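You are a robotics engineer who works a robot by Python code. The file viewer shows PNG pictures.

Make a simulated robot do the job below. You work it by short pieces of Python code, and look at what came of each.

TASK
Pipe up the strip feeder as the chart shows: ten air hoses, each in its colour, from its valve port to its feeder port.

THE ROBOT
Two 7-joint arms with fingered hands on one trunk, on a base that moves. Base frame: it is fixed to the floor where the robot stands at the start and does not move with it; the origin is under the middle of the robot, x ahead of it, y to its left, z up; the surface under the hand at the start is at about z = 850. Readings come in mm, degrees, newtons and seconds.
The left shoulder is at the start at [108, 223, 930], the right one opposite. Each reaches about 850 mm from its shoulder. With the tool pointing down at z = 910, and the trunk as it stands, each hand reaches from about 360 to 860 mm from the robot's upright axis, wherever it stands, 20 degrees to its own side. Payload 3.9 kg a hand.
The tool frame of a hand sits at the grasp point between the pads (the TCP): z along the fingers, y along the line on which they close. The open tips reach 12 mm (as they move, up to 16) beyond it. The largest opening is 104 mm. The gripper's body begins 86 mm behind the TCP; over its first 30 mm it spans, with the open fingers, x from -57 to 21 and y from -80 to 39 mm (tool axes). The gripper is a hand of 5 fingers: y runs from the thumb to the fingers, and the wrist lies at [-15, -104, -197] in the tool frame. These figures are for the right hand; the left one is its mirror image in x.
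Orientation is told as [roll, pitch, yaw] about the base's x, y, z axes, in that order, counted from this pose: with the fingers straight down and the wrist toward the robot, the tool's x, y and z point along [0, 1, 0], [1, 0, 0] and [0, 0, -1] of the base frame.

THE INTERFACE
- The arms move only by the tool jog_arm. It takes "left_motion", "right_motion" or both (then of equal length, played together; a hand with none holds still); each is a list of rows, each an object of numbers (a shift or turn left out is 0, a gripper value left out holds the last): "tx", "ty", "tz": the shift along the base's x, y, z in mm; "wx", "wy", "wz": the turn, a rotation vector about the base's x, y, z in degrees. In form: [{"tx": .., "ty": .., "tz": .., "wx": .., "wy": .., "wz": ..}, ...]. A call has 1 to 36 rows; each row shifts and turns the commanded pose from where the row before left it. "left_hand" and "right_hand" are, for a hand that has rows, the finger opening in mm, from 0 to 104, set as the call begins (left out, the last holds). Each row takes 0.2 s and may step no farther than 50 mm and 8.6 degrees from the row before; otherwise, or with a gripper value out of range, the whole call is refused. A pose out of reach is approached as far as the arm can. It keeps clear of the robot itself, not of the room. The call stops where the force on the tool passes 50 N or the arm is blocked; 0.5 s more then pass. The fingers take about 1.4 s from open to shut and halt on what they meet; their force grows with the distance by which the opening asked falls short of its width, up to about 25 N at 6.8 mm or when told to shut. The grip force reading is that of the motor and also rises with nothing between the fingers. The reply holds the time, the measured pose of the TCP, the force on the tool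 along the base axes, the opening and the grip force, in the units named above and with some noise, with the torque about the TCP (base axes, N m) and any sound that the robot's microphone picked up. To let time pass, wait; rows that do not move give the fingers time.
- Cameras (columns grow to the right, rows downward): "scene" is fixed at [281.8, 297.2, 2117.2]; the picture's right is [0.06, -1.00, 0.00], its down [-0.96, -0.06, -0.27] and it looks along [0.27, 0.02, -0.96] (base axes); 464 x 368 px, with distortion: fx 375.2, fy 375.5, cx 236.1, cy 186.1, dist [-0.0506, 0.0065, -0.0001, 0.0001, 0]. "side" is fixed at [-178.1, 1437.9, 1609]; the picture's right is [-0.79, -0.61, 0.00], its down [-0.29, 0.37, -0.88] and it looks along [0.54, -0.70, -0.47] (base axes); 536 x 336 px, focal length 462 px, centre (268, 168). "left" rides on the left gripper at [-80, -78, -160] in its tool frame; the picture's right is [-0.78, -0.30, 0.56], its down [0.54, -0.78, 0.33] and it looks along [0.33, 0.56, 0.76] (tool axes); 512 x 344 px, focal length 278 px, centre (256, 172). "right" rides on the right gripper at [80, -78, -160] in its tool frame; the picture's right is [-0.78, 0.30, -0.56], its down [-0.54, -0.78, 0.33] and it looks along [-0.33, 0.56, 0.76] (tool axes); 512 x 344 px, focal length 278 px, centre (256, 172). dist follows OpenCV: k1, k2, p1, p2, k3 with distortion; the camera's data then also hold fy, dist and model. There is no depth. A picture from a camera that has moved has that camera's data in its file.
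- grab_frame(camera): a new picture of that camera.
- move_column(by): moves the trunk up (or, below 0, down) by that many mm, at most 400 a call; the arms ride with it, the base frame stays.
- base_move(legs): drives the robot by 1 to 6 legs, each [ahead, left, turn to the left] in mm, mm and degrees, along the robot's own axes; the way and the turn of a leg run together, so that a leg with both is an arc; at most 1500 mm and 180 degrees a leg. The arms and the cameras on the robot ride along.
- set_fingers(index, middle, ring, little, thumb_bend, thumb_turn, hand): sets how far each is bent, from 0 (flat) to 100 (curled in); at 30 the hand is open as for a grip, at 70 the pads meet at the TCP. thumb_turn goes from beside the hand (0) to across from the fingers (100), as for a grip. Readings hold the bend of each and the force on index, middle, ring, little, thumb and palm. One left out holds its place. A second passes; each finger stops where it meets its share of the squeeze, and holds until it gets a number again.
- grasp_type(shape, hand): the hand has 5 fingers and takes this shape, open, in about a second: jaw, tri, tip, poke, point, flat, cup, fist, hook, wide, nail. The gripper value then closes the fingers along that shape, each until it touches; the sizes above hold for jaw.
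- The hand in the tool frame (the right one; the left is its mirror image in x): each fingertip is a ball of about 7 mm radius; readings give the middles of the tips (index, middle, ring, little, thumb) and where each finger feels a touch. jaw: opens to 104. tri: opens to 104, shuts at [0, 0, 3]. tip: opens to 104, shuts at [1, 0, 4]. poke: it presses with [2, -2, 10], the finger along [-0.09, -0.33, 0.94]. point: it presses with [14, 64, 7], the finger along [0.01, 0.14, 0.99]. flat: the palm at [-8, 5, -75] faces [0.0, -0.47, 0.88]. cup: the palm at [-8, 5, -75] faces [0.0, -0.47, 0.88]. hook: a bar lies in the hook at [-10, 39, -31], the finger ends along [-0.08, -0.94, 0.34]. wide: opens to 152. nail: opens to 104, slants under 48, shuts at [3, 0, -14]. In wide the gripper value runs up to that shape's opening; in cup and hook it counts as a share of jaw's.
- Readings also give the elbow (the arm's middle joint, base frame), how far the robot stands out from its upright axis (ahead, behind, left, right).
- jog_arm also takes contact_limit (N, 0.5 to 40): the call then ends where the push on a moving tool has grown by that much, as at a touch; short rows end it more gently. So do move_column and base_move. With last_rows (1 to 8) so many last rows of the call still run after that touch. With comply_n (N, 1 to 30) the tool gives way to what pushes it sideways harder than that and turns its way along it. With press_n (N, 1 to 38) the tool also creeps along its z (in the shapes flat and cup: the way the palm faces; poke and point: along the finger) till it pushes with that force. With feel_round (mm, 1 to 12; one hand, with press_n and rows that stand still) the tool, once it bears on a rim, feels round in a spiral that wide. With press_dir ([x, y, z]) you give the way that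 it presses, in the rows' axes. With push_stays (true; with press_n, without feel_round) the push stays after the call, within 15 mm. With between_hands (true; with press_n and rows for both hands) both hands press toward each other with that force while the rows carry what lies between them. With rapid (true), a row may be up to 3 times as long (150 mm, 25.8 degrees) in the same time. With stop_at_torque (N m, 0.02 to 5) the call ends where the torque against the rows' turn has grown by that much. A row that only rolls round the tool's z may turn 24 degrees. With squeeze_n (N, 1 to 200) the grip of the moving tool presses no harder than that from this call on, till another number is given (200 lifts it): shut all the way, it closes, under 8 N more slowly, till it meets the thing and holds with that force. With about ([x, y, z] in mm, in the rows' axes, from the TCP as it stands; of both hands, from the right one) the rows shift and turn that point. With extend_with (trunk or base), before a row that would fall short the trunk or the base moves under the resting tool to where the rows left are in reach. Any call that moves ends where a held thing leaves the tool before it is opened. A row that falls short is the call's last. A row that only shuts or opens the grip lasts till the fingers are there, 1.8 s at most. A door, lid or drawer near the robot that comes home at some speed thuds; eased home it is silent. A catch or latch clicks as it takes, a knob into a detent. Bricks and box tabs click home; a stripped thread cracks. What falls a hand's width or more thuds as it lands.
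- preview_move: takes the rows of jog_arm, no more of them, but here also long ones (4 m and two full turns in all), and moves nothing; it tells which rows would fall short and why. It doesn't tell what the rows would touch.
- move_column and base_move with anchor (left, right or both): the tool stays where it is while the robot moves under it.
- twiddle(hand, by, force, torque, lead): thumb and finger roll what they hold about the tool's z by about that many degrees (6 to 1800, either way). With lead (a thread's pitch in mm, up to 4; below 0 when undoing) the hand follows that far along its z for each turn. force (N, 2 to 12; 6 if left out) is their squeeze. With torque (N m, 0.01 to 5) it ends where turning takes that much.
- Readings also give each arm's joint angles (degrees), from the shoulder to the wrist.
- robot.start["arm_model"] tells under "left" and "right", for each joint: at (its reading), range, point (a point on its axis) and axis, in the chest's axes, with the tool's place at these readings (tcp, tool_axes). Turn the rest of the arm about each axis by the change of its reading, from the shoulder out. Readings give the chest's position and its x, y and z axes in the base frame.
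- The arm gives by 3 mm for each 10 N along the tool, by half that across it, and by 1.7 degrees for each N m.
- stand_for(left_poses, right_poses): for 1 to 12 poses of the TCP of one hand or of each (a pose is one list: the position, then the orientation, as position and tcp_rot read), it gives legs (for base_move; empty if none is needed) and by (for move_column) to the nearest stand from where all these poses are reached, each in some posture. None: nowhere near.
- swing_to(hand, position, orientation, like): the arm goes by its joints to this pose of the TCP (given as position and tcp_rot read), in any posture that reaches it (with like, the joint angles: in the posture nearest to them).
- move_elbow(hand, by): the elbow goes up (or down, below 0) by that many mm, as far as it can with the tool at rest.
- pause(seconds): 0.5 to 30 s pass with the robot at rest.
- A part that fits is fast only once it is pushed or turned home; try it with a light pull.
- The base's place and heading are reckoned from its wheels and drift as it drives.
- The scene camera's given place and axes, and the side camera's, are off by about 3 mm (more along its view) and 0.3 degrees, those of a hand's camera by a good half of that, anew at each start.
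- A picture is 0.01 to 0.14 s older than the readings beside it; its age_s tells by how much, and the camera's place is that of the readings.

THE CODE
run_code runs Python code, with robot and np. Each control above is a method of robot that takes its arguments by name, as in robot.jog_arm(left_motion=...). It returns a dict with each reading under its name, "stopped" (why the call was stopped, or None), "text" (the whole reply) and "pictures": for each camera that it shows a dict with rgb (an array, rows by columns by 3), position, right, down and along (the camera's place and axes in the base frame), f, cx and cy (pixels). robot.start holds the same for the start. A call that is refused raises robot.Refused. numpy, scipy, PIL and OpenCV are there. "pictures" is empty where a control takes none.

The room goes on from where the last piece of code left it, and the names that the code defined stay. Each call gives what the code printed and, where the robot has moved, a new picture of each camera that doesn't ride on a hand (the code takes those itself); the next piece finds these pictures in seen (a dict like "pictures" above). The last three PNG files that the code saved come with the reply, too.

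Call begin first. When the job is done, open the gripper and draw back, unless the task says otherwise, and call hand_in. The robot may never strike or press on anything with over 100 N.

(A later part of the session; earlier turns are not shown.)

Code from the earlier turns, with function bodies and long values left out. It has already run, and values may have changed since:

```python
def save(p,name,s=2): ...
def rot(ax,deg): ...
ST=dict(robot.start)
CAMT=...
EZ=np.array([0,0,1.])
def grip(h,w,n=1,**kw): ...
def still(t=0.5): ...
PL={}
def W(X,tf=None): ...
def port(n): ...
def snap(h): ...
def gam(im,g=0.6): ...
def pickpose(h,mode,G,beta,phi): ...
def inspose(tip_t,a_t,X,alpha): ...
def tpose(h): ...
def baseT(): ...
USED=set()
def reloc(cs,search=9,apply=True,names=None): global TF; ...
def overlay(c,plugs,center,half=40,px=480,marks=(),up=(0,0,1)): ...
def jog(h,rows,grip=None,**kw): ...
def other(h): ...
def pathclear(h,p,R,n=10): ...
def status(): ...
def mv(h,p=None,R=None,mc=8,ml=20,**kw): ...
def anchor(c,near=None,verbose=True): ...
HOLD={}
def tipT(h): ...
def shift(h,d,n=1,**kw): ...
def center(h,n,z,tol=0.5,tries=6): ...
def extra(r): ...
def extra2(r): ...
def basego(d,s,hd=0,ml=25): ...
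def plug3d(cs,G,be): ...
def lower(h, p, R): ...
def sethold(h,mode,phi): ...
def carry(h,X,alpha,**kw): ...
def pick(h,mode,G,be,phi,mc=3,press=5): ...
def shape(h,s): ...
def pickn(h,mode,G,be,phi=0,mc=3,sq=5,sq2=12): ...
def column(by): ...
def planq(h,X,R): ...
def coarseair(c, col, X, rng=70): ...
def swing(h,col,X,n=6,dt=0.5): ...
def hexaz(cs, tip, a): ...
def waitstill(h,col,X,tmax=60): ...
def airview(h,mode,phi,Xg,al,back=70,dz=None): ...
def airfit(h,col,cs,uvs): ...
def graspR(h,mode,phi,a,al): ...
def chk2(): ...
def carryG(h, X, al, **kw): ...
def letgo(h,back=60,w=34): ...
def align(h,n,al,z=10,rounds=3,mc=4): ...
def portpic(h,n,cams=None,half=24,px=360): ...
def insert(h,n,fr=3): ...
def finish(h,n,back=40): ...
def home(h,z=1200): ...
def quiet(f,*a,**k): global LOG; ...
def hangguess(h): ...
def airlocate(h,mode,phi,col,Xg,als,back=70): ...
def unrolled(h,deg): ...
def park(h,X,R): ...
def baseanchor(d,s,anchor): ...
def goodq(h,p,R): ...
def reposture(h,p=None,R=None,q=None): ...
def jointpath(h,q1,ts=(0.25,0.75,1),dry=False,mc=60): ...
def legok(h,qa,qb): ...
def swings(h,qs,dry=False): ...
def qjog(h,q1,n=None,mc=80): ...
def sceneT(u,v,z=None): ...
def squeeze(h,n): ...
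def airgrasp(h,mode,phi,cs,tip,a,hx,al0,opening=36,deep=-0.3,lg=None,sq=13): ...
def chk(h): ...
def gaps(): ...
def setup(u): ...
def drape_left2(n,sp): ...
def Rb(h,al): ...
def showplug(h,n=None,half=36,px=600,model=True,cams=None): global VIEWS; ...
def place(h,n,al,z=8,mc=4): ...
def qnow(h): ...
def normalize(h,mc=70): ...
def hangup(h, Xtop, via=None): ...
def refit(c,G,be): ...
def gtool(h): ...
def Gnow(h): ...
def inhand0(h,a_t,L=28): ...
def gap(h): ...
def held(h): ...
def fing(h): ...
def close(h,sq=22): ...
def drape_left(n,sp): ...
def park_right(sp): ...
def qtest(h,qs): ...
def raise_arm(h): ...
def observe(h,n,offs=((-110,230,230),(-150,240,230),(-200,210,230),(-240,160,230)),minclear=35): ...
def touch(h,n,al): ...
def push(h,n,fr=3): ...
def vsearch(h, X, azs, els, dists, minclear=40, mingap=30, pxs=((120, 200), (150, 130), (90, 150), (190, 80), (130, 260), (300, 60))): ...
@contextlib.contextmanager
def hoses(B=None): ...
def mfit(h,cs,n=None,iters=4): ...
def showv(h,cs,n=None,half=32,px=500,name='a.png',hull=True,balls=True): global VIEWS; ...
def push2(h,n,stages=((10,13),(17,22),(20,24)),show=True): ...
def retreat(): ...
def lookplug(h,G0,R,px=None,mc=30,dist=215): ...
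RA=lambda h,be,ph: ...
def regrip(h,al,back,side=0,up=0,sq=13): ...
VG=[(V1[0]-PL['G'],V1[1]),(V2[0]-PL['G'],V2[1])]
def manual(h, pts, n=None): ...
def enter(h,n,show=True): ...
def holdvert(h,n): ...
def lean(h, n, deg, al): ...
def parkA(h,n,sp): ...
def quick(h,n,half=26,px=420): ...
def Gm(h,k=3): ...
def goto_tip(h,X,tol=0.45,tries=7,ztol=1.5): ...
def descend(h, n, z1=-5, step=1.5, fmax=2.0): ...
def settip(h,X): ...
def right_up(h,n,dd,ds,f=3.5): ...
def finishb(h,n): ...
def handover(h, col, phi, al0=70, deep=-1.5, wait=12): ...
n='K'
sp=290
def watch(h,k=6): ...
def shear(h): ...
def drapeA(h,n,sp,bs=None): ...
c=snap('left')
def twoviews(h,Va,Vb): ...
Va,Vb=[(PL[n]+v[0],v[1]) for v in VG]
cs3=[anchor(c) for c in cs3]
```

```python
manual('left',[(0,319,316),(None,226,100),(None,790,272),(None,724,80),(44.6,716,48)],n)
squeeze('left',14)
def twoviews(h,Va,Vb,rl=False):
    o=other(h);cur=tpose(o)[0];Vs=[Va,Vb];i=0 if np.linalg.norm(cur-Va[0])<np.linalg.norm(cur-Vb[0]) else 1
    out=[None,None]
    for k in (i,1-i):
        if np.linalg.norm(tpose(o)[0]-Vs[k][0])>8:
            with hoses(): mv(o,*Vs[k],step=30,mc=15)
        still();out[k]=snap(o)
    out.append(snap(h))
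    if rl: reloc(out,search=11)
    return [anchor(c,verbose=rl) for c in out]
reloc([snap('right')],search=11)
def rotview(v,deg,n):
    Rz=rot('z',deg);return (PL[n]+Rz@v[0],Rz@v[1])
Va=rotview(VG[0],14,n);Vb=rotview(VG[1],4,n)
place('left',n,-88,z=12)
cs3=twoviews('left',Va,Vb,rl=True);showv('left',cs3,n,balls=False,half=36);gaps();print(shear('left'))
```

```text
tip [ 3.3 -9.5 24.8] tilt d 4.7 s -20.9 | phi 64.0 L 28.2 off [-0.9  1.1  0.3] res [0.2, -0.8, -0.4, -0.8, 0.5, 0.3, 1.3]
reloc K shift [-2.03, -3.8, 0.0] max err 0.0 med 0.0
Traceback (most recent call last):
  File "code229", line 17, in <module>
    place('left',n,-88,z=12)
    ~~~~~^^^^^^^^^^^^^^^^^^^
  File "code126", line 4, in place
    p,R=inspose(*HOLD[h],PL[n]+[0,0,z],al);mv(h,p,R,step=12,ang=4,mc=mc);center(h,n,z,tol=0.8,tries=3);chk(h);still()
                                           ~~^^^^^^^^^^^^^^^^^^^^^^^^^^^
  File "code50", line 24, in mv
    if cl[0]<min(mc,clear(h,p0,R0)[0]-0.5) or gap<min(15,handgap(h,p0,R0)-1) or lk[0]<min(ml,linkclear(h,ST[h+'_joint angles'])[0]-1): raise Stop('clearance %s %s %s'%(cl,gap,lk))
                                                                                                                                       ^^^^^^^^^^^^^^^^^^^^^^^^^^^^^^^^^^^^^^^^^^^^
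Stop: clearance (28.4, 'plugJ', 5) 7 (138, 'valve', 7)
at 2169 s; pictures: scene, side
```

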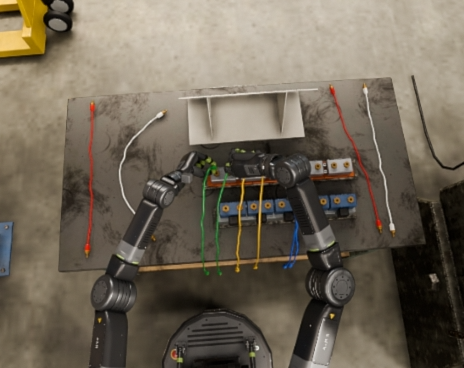

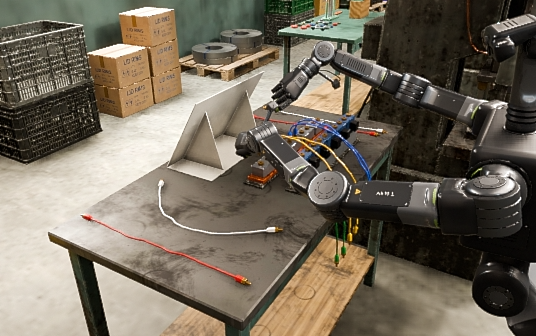

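```python
def placeT(h,n,al,z,tilt,mc=4):
    tt,at=HOLD[h];ph=np.arcsin(at[2]);p2=ph-np.radians(tilt);a2=np.r_[at[:2]/np.cos(ph)*np.cos(p2),np.sin(p2)]
    p,R=inspose(tt,a2,PL[n]+[0,0,z],al);mv(h,p,R,step=12,ang=4,mc=mc);center(h,n,z,tol=0.8,tries=2);chk(h);still()
def backoff(V,h,X,dist):
    cp=V[0]+V[1]@CAMT[h]['p'];u=cp-X;return (V[0]+u/np.linalg.norm(u)*dist,V[1])
Va=backoff(rotview(VG[0],14,n),'right',PL[n],15);Vb=backoff(rotview(VG[1],2,n),'right',PL[n],20)
mv('right',*Vb);placeT('left',n,-88,10,10)
cs3=twoviews('left',Va,Vb,rl=True);showv('left',cs3,n,balls=False,half=36);gaps();print(shear('left'))
```

```text
centred [ 0.3 -0.1  9.8] 1
reloc K K shift [1.65, 0.21, 0.0] max err 1.5 med 0.8
  anchor right K  [-0.01, -0.05, -0.01, 0.0, -0.0, 0.0] rms 0.00
  anchor right K  [-0.43, 0.71, -0.04, -0.07, -0.05, -0.03] rms 0.02
  anchor left none
  gaps 22.7 14.0 51.1 0.0
[-5.7 21.9  1.3]
at 2178 s; pictures: scene, side, a.png
```

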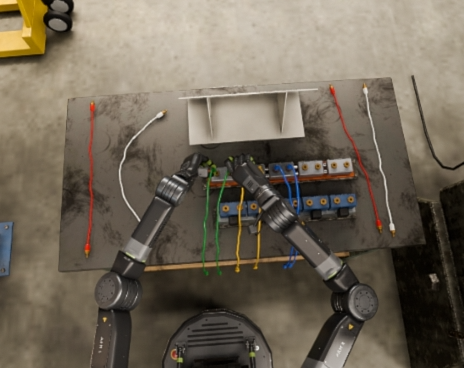

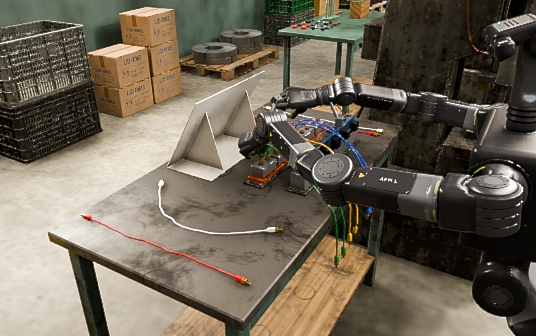

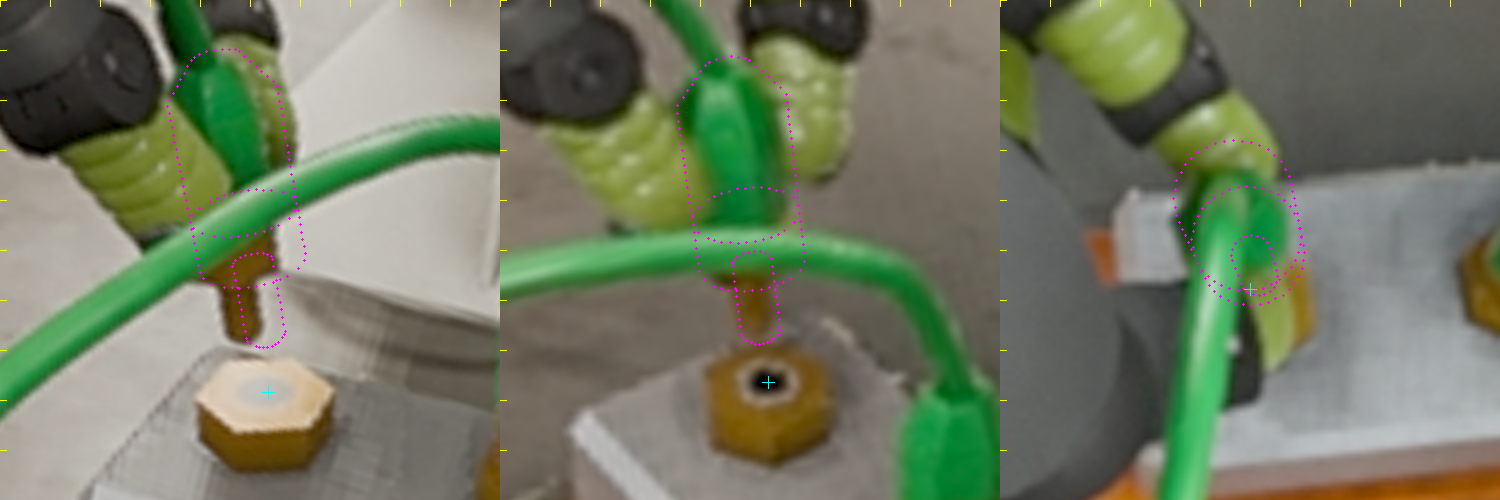

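```python
squeeze('left',11);print(shear('left'))
def viewrot(v,n,daz,delev):
    Rz=rot('z',daz);p,R=Rz@v[0],Rz@v[1];cp=p+R@CAMT['right']['p'];ax=np.cross(cp,EZ);ax/=np.linalg.norm(ax);Re=rot(ax,delev)
    return (PL[n]+Re@p,Re@R)
Va=backoff(viewrot(VG[0],n,-6,9),'right',PL[n],10)
print(Va[0],pathclear('right',*Va))
cs3=twoviews('left',Va,Vb,rl=True);showv('left',cs3,n,balls=False,half=36,hull=False);gaps();print(shear('left'))
```

```text
[-6.5 21.8  0.3]
[ 118.2  149.2 1058.8] ((86.8, 'plugH', 5), 24)
reloc K K shift [-0.51, -0.74, -0.0] max err 1.5 med 0.8
  anchor right K  [0.01, -0.03, 0.01, 0.0, 0.0, 0.0] rms 0.00
  anchor right K  [-0.58, 0.02, -0.19, 0.0, -0.07, -0.01] rms 0.01
  anchor left none
  gaps 23.6 10.9 51.1 0.1
[-7.4 22.3  2.3]
at 2186 s; pictures: scene, side, a.png
```

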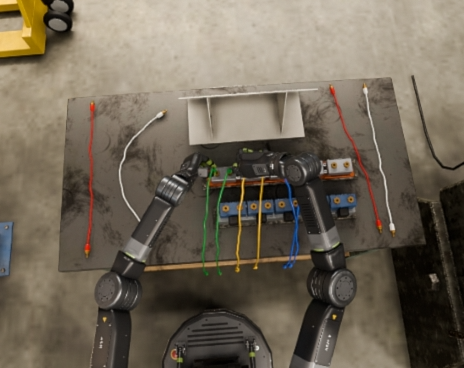

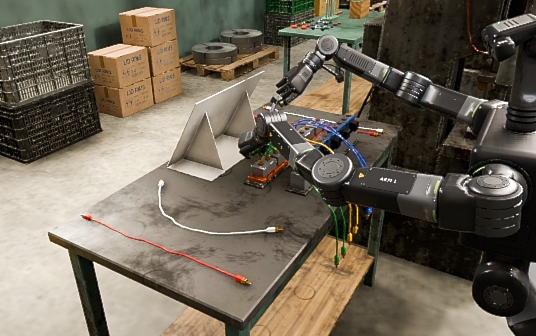

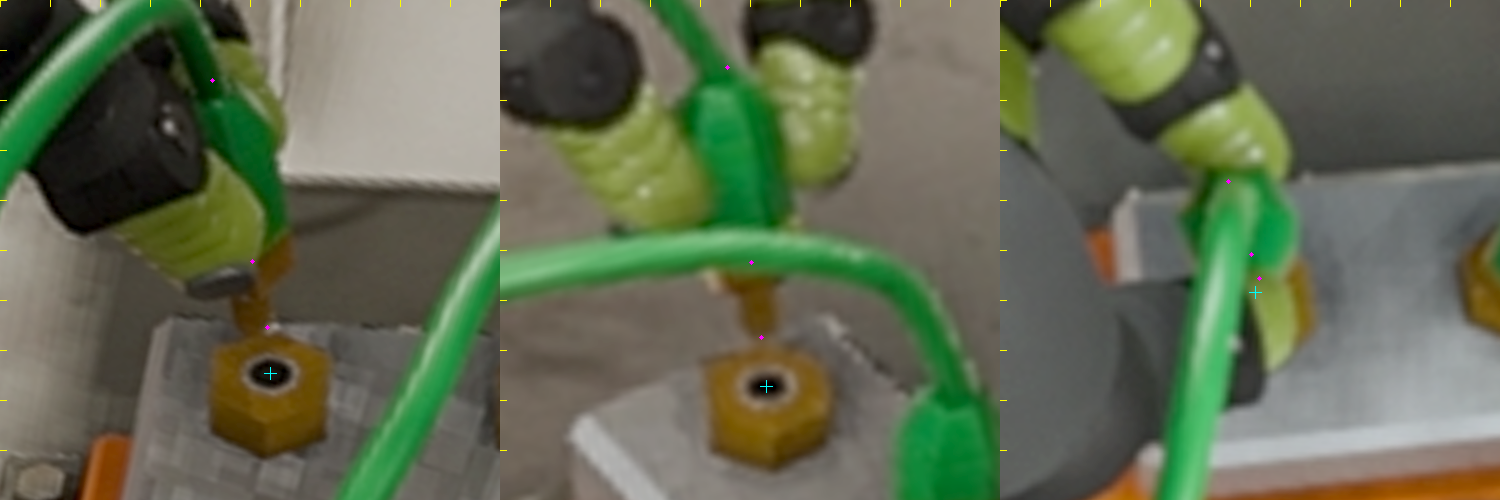

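```python
manual('left',[(0,255,329),(None,229,140),(0,762,333),(None,729,100)],n)
center('left',n,3.5,tol=0.7,tries=4)
r=shift('left',[0,0,-9],9,contact_limit=2);print(r['stopped'] is not None,shear('left'))
showv('left',[anchor(snap('right'),verbose=False),anchor(snap('left'),verbose=False)],n,balls=False,hull=False,px=450);print('tip',tipT('left')-PL[n],'G',Gnow('left')-PL[n],ST['left_force'])
```

```text
tip [0.8 2.4 8.3] tilt d 4.1 s -5.2 | phi 59.1 L 28.4 off [-0.4  1.   0.1] res [-0.1, -0.3, 0.0, -0.1, 0.4, -0.0]
  centred [-1.7 -0.7  2.2] 3
True [-7.4 22.3  2.3]
tip [-0.5  0.5 -2. ] G [-3.6  3.3 26.1] [-0.4, 0.2, 0.3]
at 2192 s; pictures: scene, side, a.png
```

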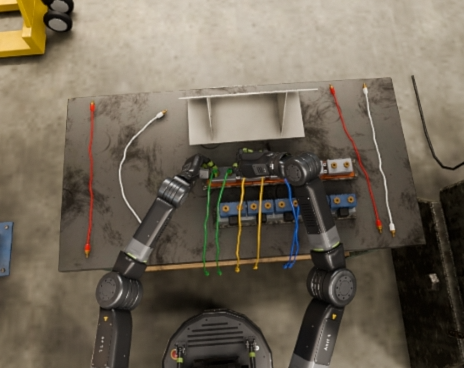

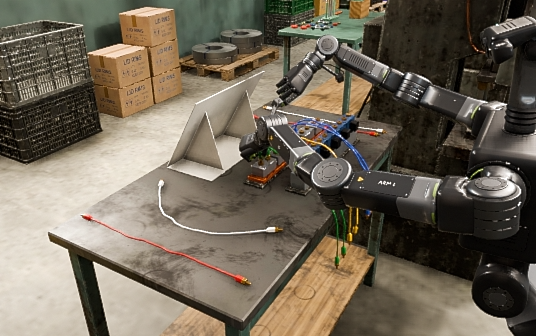

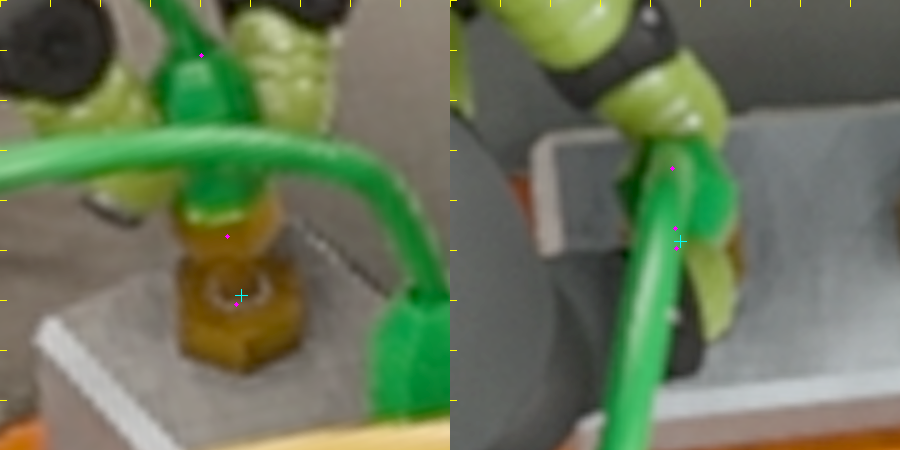

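```python
right_up('left',n,2.6,-3.0);print(shear('left'),'G',Gnow('left')-PL[n],ST['left_force'])
cs3=twoviews('left',Va,Vb);showv('left',cs3[:2],n,balls=False,half=32,hull=False,px=450);print(shear('left'),'G',Gnow('left')-PL[n],ST['left_force'])
```

```text
[-6.7 21.4  2.6] G [-1.1 -0.2 25.3] [-3.6, 1.2, 3.2]
[-6.7 21.4  2.6] G [-1.2 -0.4 25.1] [-2.8, 1.1, 2.0]
at 2198 s; pictures: scene, side, a.png
```

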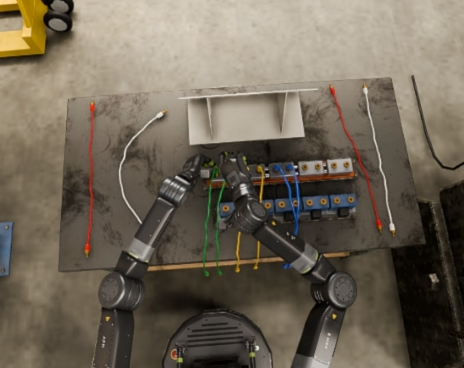

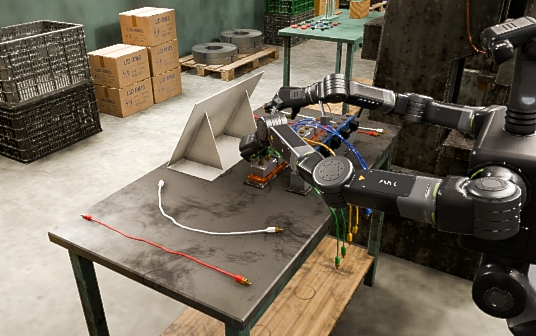

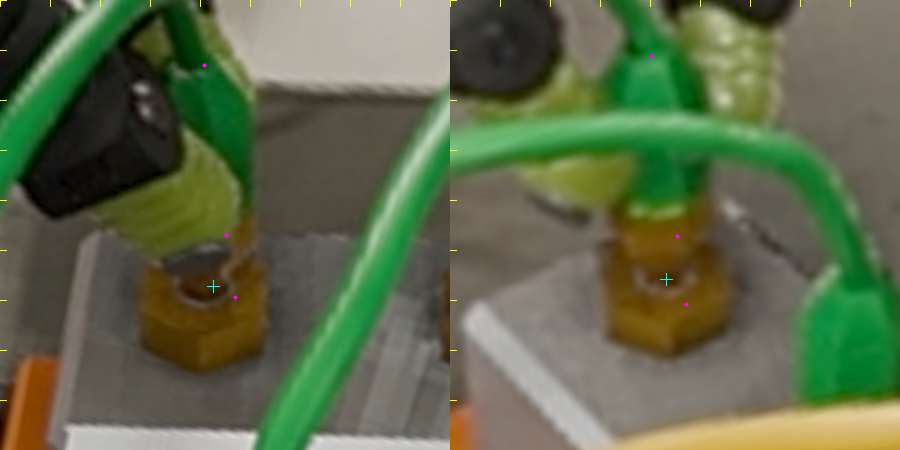

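```python
h='left';holdvert(h,n);r=jog(h,[{}]*4,press_n=6,press_dir=[0,0,-1]);print(tipT(h)-PL[n],ST[h+'_force'],shear(h))
lean(h,n,9,-88);print(shear(h))
print(push2(h,n,stages=((10,13),(17,20),(20,23))),shear(h))
```

```text
[-0.6  0.7 -5.2] [-2.0, 1.0, 3.2] [-6.7 21.4  2.6]
  lean phi 51.2 G [-1.8  0.3 23. ] [-2.5, 1.1, 2.3] 22.6
  lean phi 48.0 G [-1.3  0.7 22.1] [-2.3, 0.2, 2.2] 22.6
  lean phi 45.3 G [ 0.7  0.9 22.2] [-4.4, 1.9, 3.1] 22.6
[-6.7 21.4  2.6]
  press 10 [ 0.4  0.3 -7.3] [-3.8, 1.7, 8.7] gap 22.4
  gap 21.3 gf 20.7 ff [21.0, 0.0, 0.0, 0.0, 24.2, 0.0] tips [-2.9, 6.3, 3.9]  [5.8, -13.1, 2.8] G [133.1 222.6 937.1] F [-2.4, -0.1, 7.7]
False [-8.7 19.4  1.1]
at 2204 s; pictures: scene, side, a.png
```

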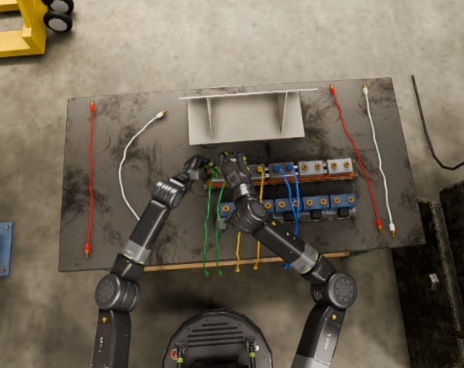

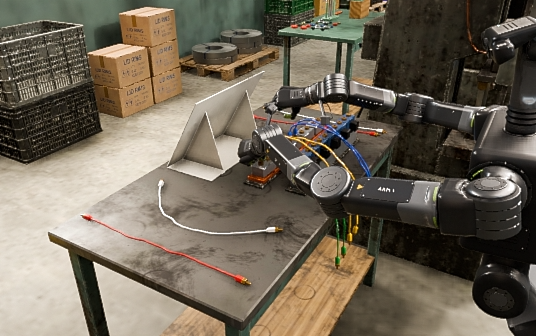

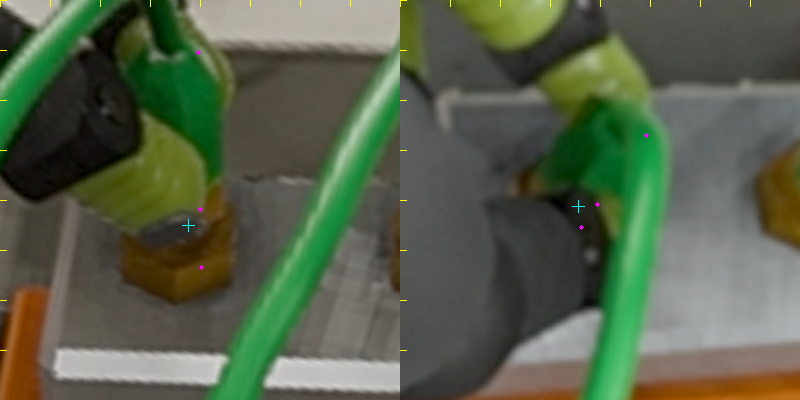

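```python
r=jog(h,[{}]*6,press_n=16,press_dir=[0,0,-1]);extra2(r);print(tipT(h)-PL[n],ST[h+'_force'],shear(h));fing(h)
showv(h,[anchor(snap(other(h)),verbose=False),anchor(snap(h),verbose=False)],n,balls=False,hull=False,px=400)
```

```text
>> heard: snap
[ -0.6  -1.4 -14.7] [-2.6, 0.7, 11.3] [-6.1 19.9  1. ]
  gap 20.8 gf 20.0 ff [22.0, 0.0, 0.1, 0.0, 24.7, 0.1] tips [-2.9, 6.3, 3.9]  [3.2, -13.6, 2.9] G [133.7 222.5 931.5] F [-2.6, 0.7, 11.3]
at 2205 s; pictures: scene, side, a.png
```

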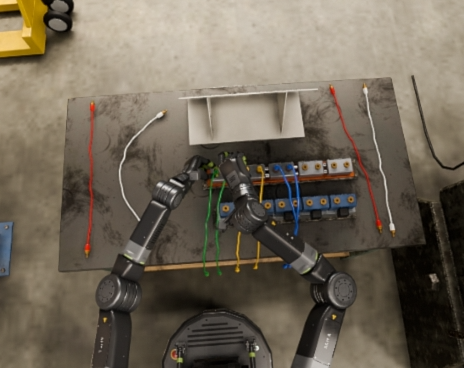

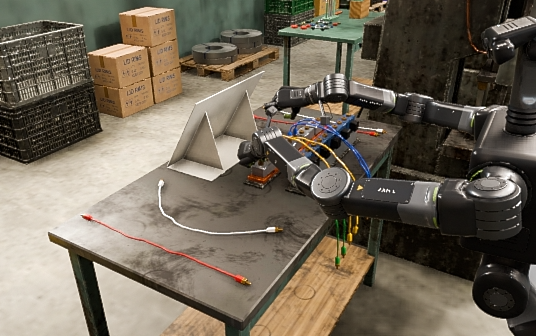

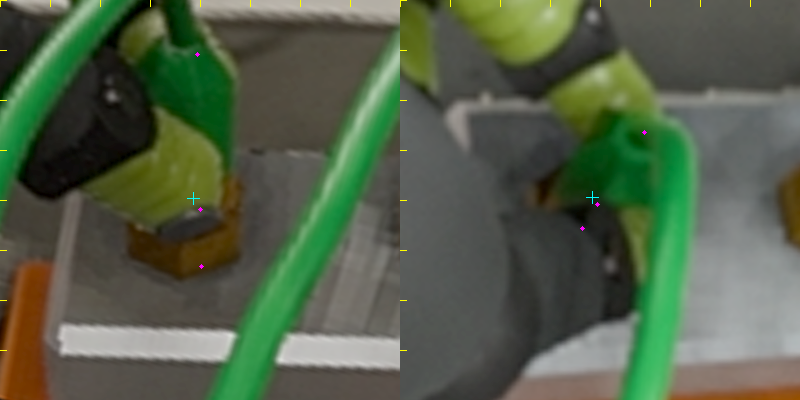

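```python
finishb('left',n)
c=snap('right');save(gam(overlay(c,[],port(n)+[0,-20,20],half=90,px=500)['ov'],0.7),'a.png',1);status();print(USED)
```

```text
pull F -5.5 dz 1.8
left [146.1 355.4 968.2] elbow [-246.9  591.4 1059.7] hand (104.7, 'table', 0) links (161, 'table', 0) q [ 80  15 -53  47  71 -53  46]
right [ 117.   148.4 1058.4] elbow [-272.3  -78.7 1080. ] hand (92.6, 'plugH', 5) links (155, 'sol', 5) q [ 83  30 -64  86  31 -60   8]
{'K', 'E', 'F', 'J', 'H', 'G'}
at 2219 s; pictures: scene, side, a.png
```

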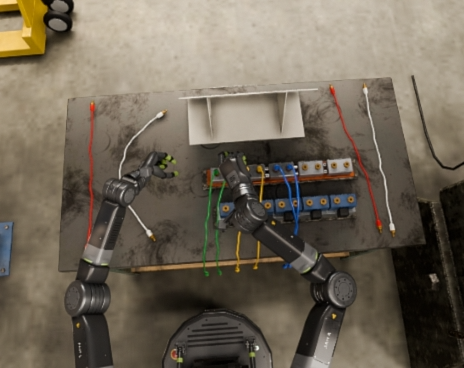

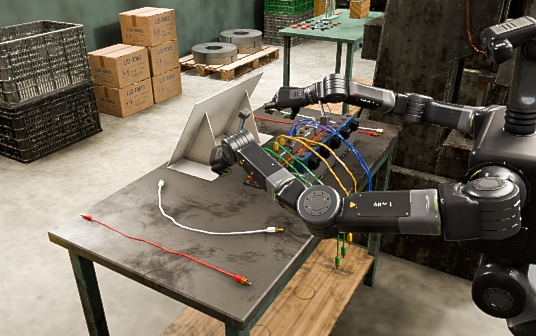

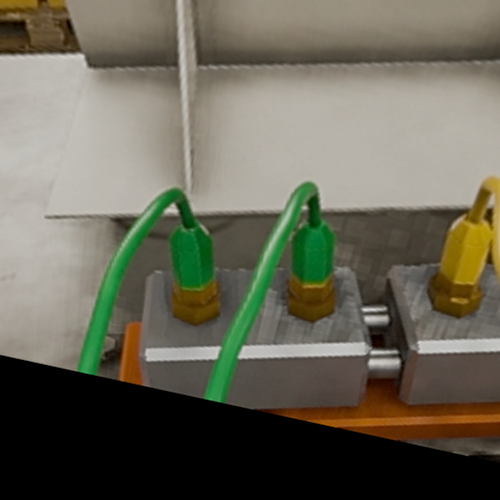

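```python
HOSEBOX={'h1':([-60,-70,851],[150,300,995]),'h2':([-190,-70,700],[-60,340,940])}
retreat();basego(-560,520,0);setup(170)
shape('left','nail');grip('left',27,2);shape('right','tip');grip('right',36,2)
G0=sceneT(149,232);print(G0);R=pickpose('left','a',G0,212,0)[1]
c=lookplug('left',G0,R);status()
```

```text
base [-562.3  521.7    0.7] up 171.0
[-38.8 468.3 858.5]
left [ 15.5 468.  904.5] elbow [-217.4  800.3 1049.9] hand (41.6, 'table', 0) links (146, 'table', 0) q [ 80  12 -70  72  73 -64  -3]
right [-128.4  322.7 1199.7] elbow [-323.2   39.4 1125. ] hand (255.6, 'valve', 0) links (251, 'sol', 0) q [ 89  55 -32 114  90 -93  46]
at 2240 s; pictures: scene, side, a.png
```

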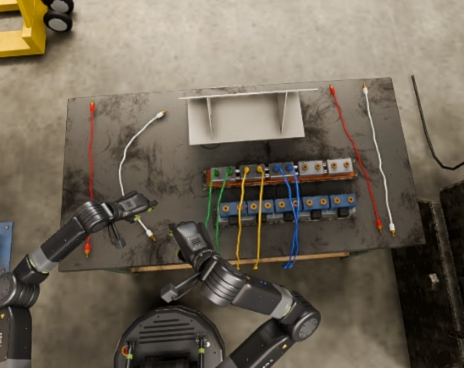

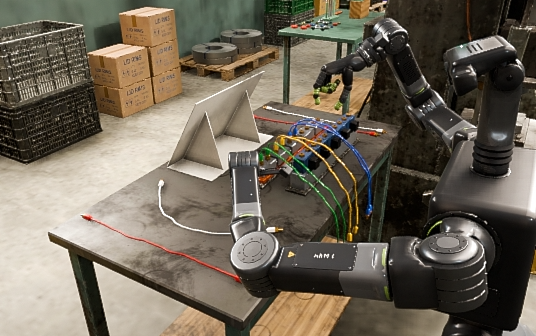

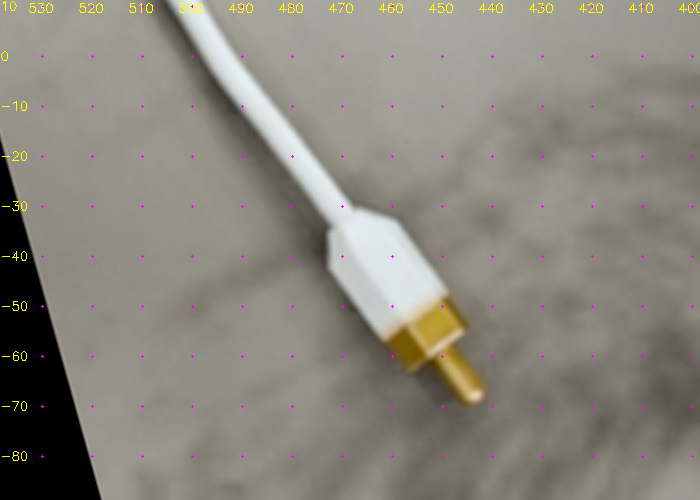

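```python
G,be,ov=refit(c,[-44.5,461],215)
ok=quiet(pickn,'left','a',G,be,0);print(ok);print(LOG[-800:])
c=snap('left');save(np.hstack([ov,overlay(c,[],W(Gnow('left')),half=45,px=330)['ov']]),'a.png',1)
```

```text
G [-44.6 460.7 858.5] beta -143.3
True
  gap 41.1 gf 0.1 ff [0.1, 0.0, 0.1, 0.0, 0.0, 0.0] tips [-1.9, 20.2, -14.9]  [-1.7, -20.9, -14.3] G [-43.5 460.6 871.9] F [0.3, -0.3, 0.5]
  touch [-0.1  1.9 -0.5] [-0.4, 0.5, 0.1]
  gap 41.9 gf 0.1 ff [3.5, 0.0, 0.0, 0.0, 0.7, 0.1] tips [-1.9, 20.2, -14.9]  [-2.2, -21.7, -15.3] G [-44.6 462.8 857.7] F [0.1, 0.5, 4.6]
  gap 25.6 gf 5.0 ff [7.5, 0.0, 0.1, 0.1, 4.7, 0.0] tips [-4.3, 11.4, -14.2]  [-3.0, -14.1, -15.6] G [-46.  462.5 857.3] F [0.7, 0.4, 1.6]
  gap 25.6 gf 5.1 ff [4.5, 0.0, 0.1, 0.0, 4.3, 0.0] tips [-4.3, 11.4, -14.2]  [-3.0, -14.1, -15.6] G [-45.5 462.3 881.7] F [0.4, -0.1, -0.9]
  gap 24.5 gf 12.0 ff [9.7, 0.0, 0.0, 0.0, 9.7, 0.1] tips [-2.7, 10.5, -14.0]  [-2.3, -14.0, -14.9] G [-44.8 463.1 881. ] F [0.8, -0.3, 0.1]
at 2251 s; pictures: scene, side, a.png
```

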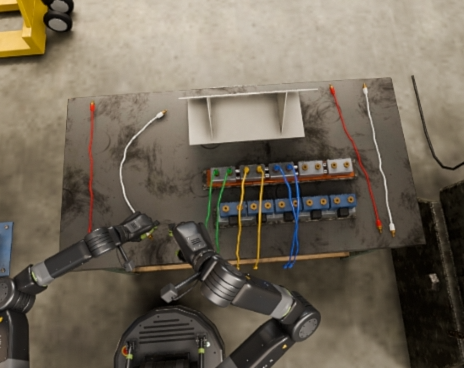

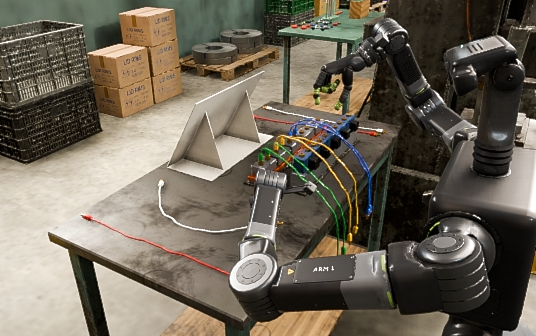

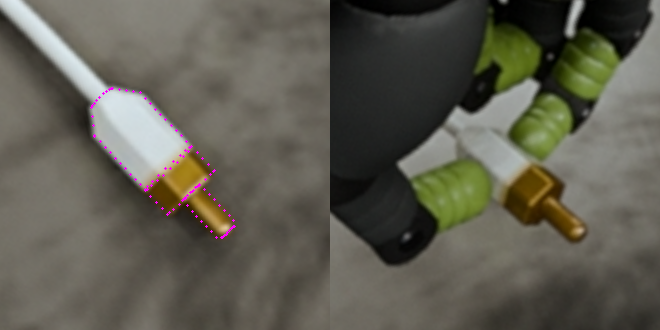

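```python
for X_,be_,ph in (([-45,480,930],-135,10),([-30,520,1030],-115,40),([20,560,1160],-90,65),([70,580,1300],-70,85),([70,600,1400],-62,90)):
    planq('left',X_,RA('left',be_,ph));chk('left')
cs,tip,a,hx,ims=handover('right','white',42)
save(np.hstack(ims),'a.png',1);status()
```

```text
  air G [-32.3 681.2 988.3] axis [0.02, -0.03, -1.0] tri [1.5, 1.5] hex 12 (3.9)
left [ -31.4  672.4 1513.7] elbow [-249.5  899.3 1210. ] hand (428.0, 'chart', 1) links (323, 'table', 0) q [107  29 -30  92  46 -78 119]
right [-72.9 619.3 960.8] elbow [-271.8  294.4  918.5] hand (99.1, 'table', 0) links (74, 'table', 0) q [  53    4  -60  114   -2 -101  117]
at 2313 s; pictures: scene, side, a.png
```

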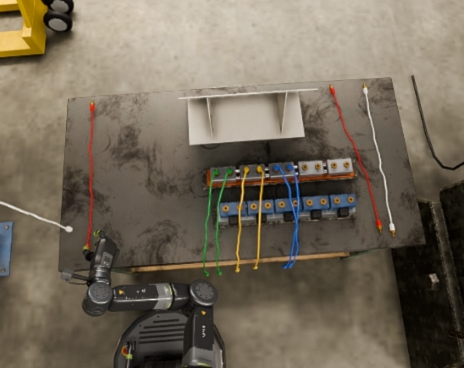

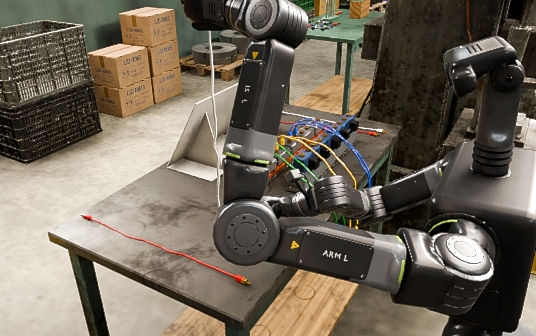

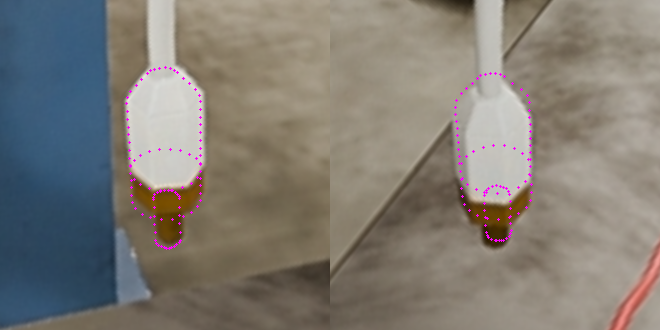

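```python
ok,ims2=airgrasp('right','b',42,cs,tip,a,hx,80,deep=0,lg=29,sq=11)
print(ok);save(ims2[0],'b.png',1);still(1.5);fing('right');c=snap('right');showv('right',[c],None,half=28,px=420);status()
```

```text
al 102 correction [-2.4 -0.3 -1. ]
  gap 22.8 gf 10.8 ff [9.9, 0.1, 0.0, 0.0, 9.9, 0.1] tips [1.0, 12.9, 3.5]  [-0.1, -9.9, 3.2] G [-31.9 681.4 988. ] F [0.0, -0.1, 0.0]
True
  gap 22.8 gf 11.0 ff [9.9, 0.0, 0.1, 0.0, 9.9, 0.0] tips [1.0, 12.9, 3.5]  [-0.1, -9.9, 3.2] G [-31.9 681.4 988. ] F [-0.3, -0.7, -0.2]
left [ -31.1  673.5 1514.1] elbow [-249.5  899.3 1210. ] hand (427.8, 'chart', 1) links (323, 'table', 0) q [107  29 -30  93  46 -78 119]
right [-32.8 678.5 990. ] elbow [-233.   264.   982.7] hand (128.3, 'table', 0) links (88, 'table', 0) q [ 66   9 -54  92  49 -63  70]
at 2324 s; pictures: scene, side, b.png, a.png
```

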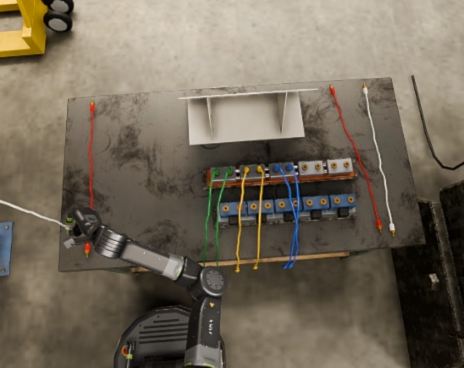

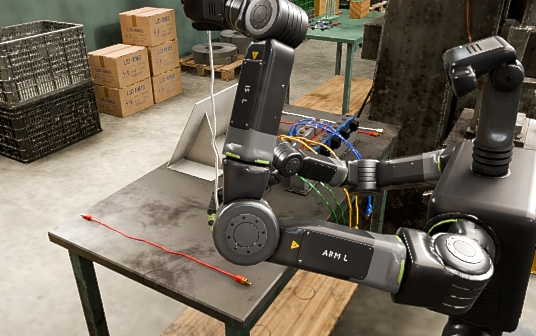

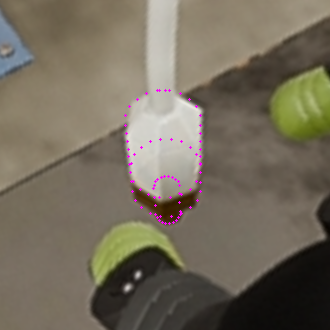

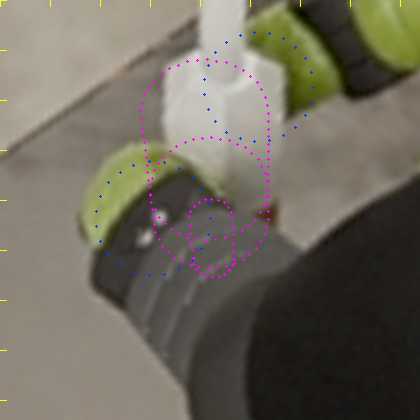

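```python
n='D';sp=-100
drapeA('right',n,sp,bs=50);gaps();status();c=snap('right');save(gam(np.hstack([snap('left')['rgb'],c['rgb']])),'a.png',1.2)
```

```text
base [-585.7   54.2    0.2] up 171.0
[[0.0, 23.7, 0.0], [1.7, 23.3, 0.5], [1.7, 23.3, 0.5], [1.7, 23.3, 0.5], [1.7, 23.3, 0.5], [1.7, 23.3, 0.5]]
  gaps 22.4 12.3 23.4 11.0
left [-237.9 -107.9  905.6] elbow [-229.7  270.7 1082.4] hand (90.0, 'table', 0) links (161, 'sol', 0) q [ 87   2 -88 110  51 -75  54]
right [ 130.9  -81.8 1000.3] elbow [-265.5 -284.7 1027. ] hand (59.3, 'plugE', 0) links (84, 'valve', 6) q [ 72  23 -34  56  72 -60  30]
at 2348 s; pictures: scene, side, a.png
```

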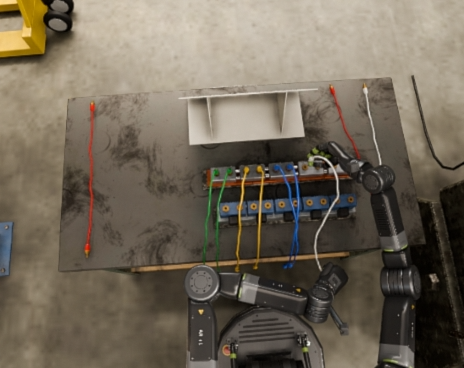

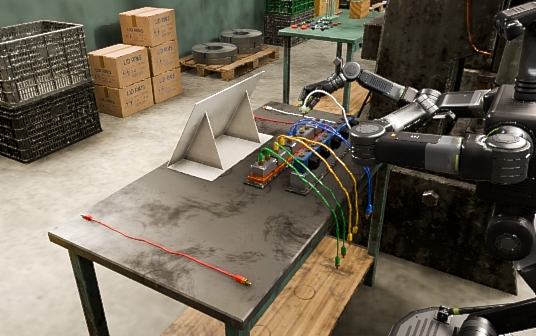

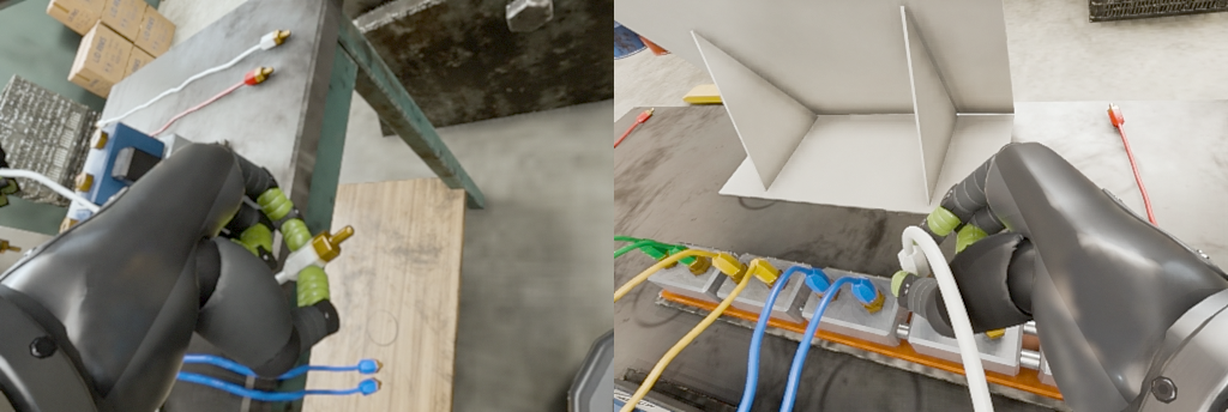

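```python
parkA('right',n,sp)
def mirv(v): M=np.diag([1,-1,1.]);return (M@v[0],M@v[1]@np.diag([-1,1,1.]))
def getview(h,n,k,daz=0,delev=0,back=0):
    # view of the other hand on port n; k=0 near, 1 side; daz>0 toward the observer's side
    v=VG[k];Rz=rot('z',daz);p,R=Rz@v[0],Rz@v[1];cp=p+R@CAMT['right']['p'];ax=np.cross(cp,EZ);ax/=np.linalg.norm(ax);Re=rot(ax,delev)
    p,R,cp=Re@p,Re@R,Re@cp;v=(p+cp/np.linalg.norm(cp)*back,R)
    if h=='right': v=mirv(v)
    return (PL[n]+v[0],v[1])
HOSEBOX={'h1':([-60,-150,851],[150,300,995]),'h2':([-190,-150,700],[-60,340,940])}
carry('right',PL[n]+[0,0,20],88,step=12);chk('right')
Va,Vb=getview('right',n,0,0,3,10),getview('right',n,1,0,0,15)
cs3=twoviews('right',Va,Vb,rl=True);showv('right',cs3,n,hull=False,balls=False,half=36);gaps();print(shear('right'));status()
```

```text
gaps 51.3 0.0 22.4 10.6
reloc C D 6 A B C D shift [0.53, -1.45, 0.15] max err 0.7 med 0.5
  anchor left C D  [1.26, -0.2, 1.23, -0.06, 0.01, -0.05] rms 0.18
  anchor left 6 A B C D  [-0.36, 0.18, -0.51, -0.01, -0.0, 0.04] rms 0.06
  anchor right none
  gaps 51.3 0.1 23.1 11.0
[ 2.3 23.  -0.6]
left [ 110.7    0.  1054.3] elbow [-231.4  289.8 1075.9] hand (88.3, 'plugF', 5) links (139, 'sol', 4) q [ 84   6 -69  75  14 -60  19]
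right [133.3 -80.2 970.4] elbow [-269.7 -280.  1012.9] hand (42.7, 'feeder', 0) links (59, 'valve', 6) q [ 70  22 -34  54  73 -58  27]
at 2366 s; pictures: scene, side, a.png
```

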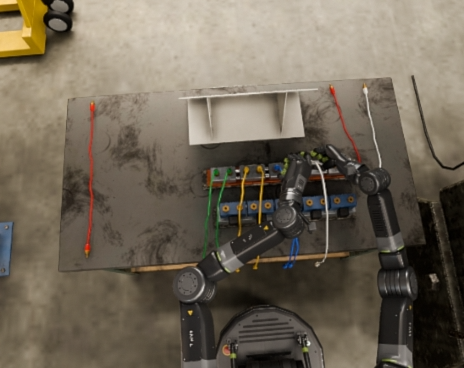

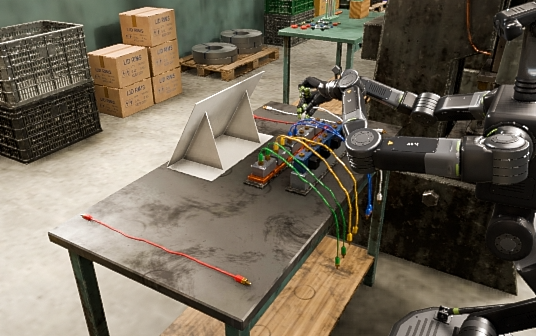

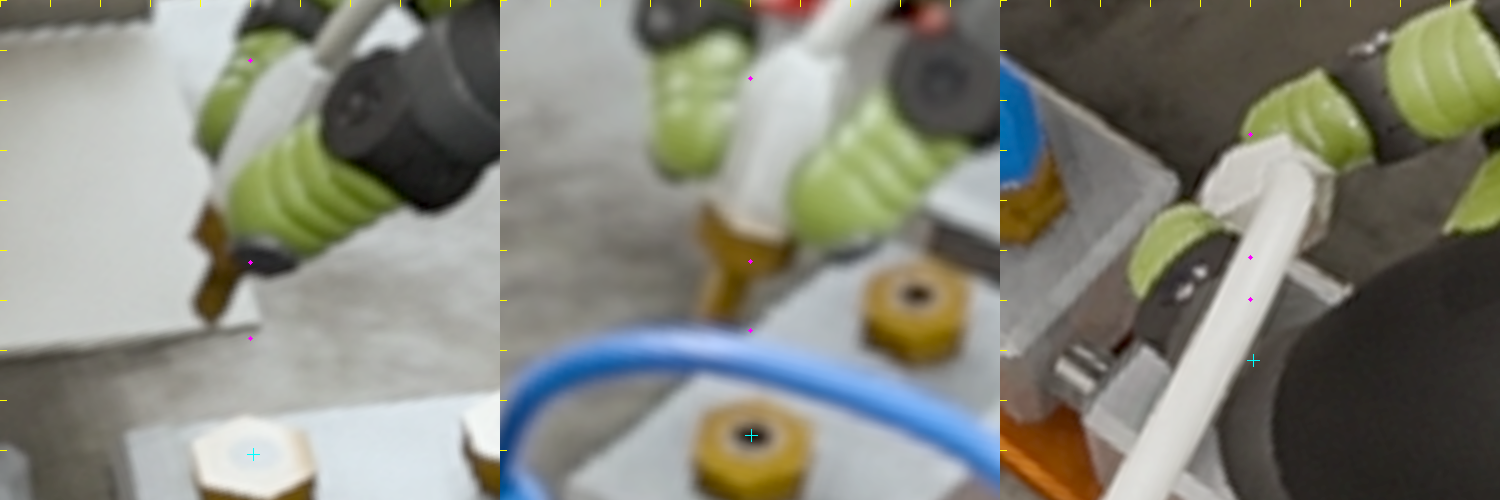

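```python
h='right'
manual(h,[(0,208,314),(None,318,66),(0,718,313),(None,818,48)],n)
placeT(h,n,88,7,9)
cs3=twoviews(h,Va,Vb);showv(h,cs3,n,balls=False,half=32,hull=False);gaps();print(shear(h),tipT(h)-PL[n]);status()
```

```text
tip [ 1.4  6.1 26.2] tilt d 8.1 s 18.6 | phi 60.6 L 26.2 off [-2.8 -0.8 -1.4] res [0.9, -2.0, -0.1, -0.1, 2.2, 0.0]
  centred [0.8 0.3 5.5] 1
  gaps 51.3 0.1 23.3 11.1
[ 3.7 23.  -0.3] [0.7 0.2 5.6]
left [ 122.2   22.2 1093.2] elbow [-228.   291.6 1158.1] hand (127.5, 'plugF', 0) links (201, 'valve', 4) q [ 99   5 -66  44  93 -62 -89]
right [136.6 -81.5 950.9] elbow [-254.5 -266.8 1031.9] hand (20.4, 'feeder', 0) links (76, 'valve', 5) q [ 74  21 -42  55  58 -65  48]
at 2375 s; pictures: scene, side, a.png
```

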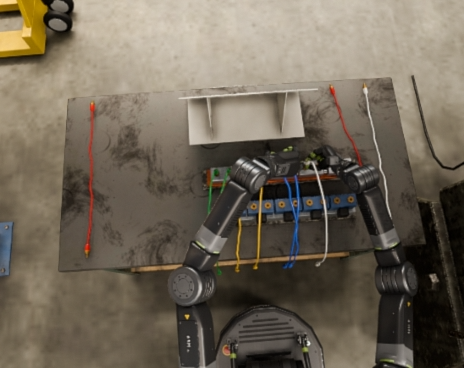

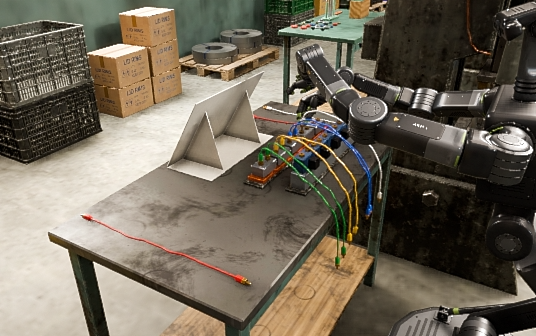

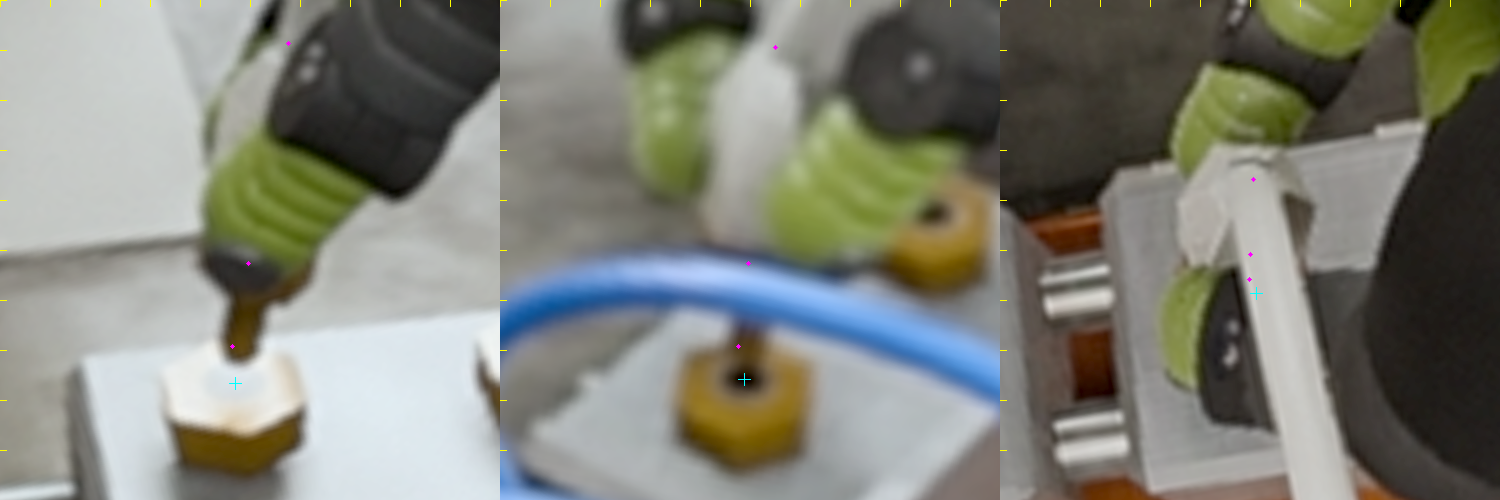

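```python
manual(h,[(0,240,353),(None,272,100),(0,746,355),(None,762,100)],n)
def enter(h,n,px=450):
    e=tipT(h)-PL[n]
    if np.linalg.norm(e[:2])>1.3 or e[2]>6: center(h,n,3.5,tol=0.8,tries=4);e=tipT(h)-PL[n]
    k=int(e[2]+6);r=shift(h,[-e[0]*1.3,-e[1]*1.3,-k],k,contact_limit=2)
    print('  touch' if r['stopped'] else '  no touch','tip',tipT(h)-PL[n],'G',Gnow(h)-PL[n],ST[h+'_force'],shear(h))
    showv(h,[anchor(snap(other(h)),verbose=False),anchor(snap(h),verbose=False)],n,balls=False,hull=False,px=px)
enter(h,n)
```

```text
tip [ 0.1 -0.6  4.2] tilt d -1.2 s 6.7 | phi 58.1 L 27.3 off [-2.  -0.7 -1.1] res [-0.4, 1.0, -0.0, -0.1, -1.0, -0.0]
  touch tip [-0.4 -0.2 -0.7] G [ 1.6 -1.2 26.3] [-1.0, -0.1, 0.9] [ 3.4 22.7 -1. ]
at 2380 s; pictures: scene, side, a.png
```

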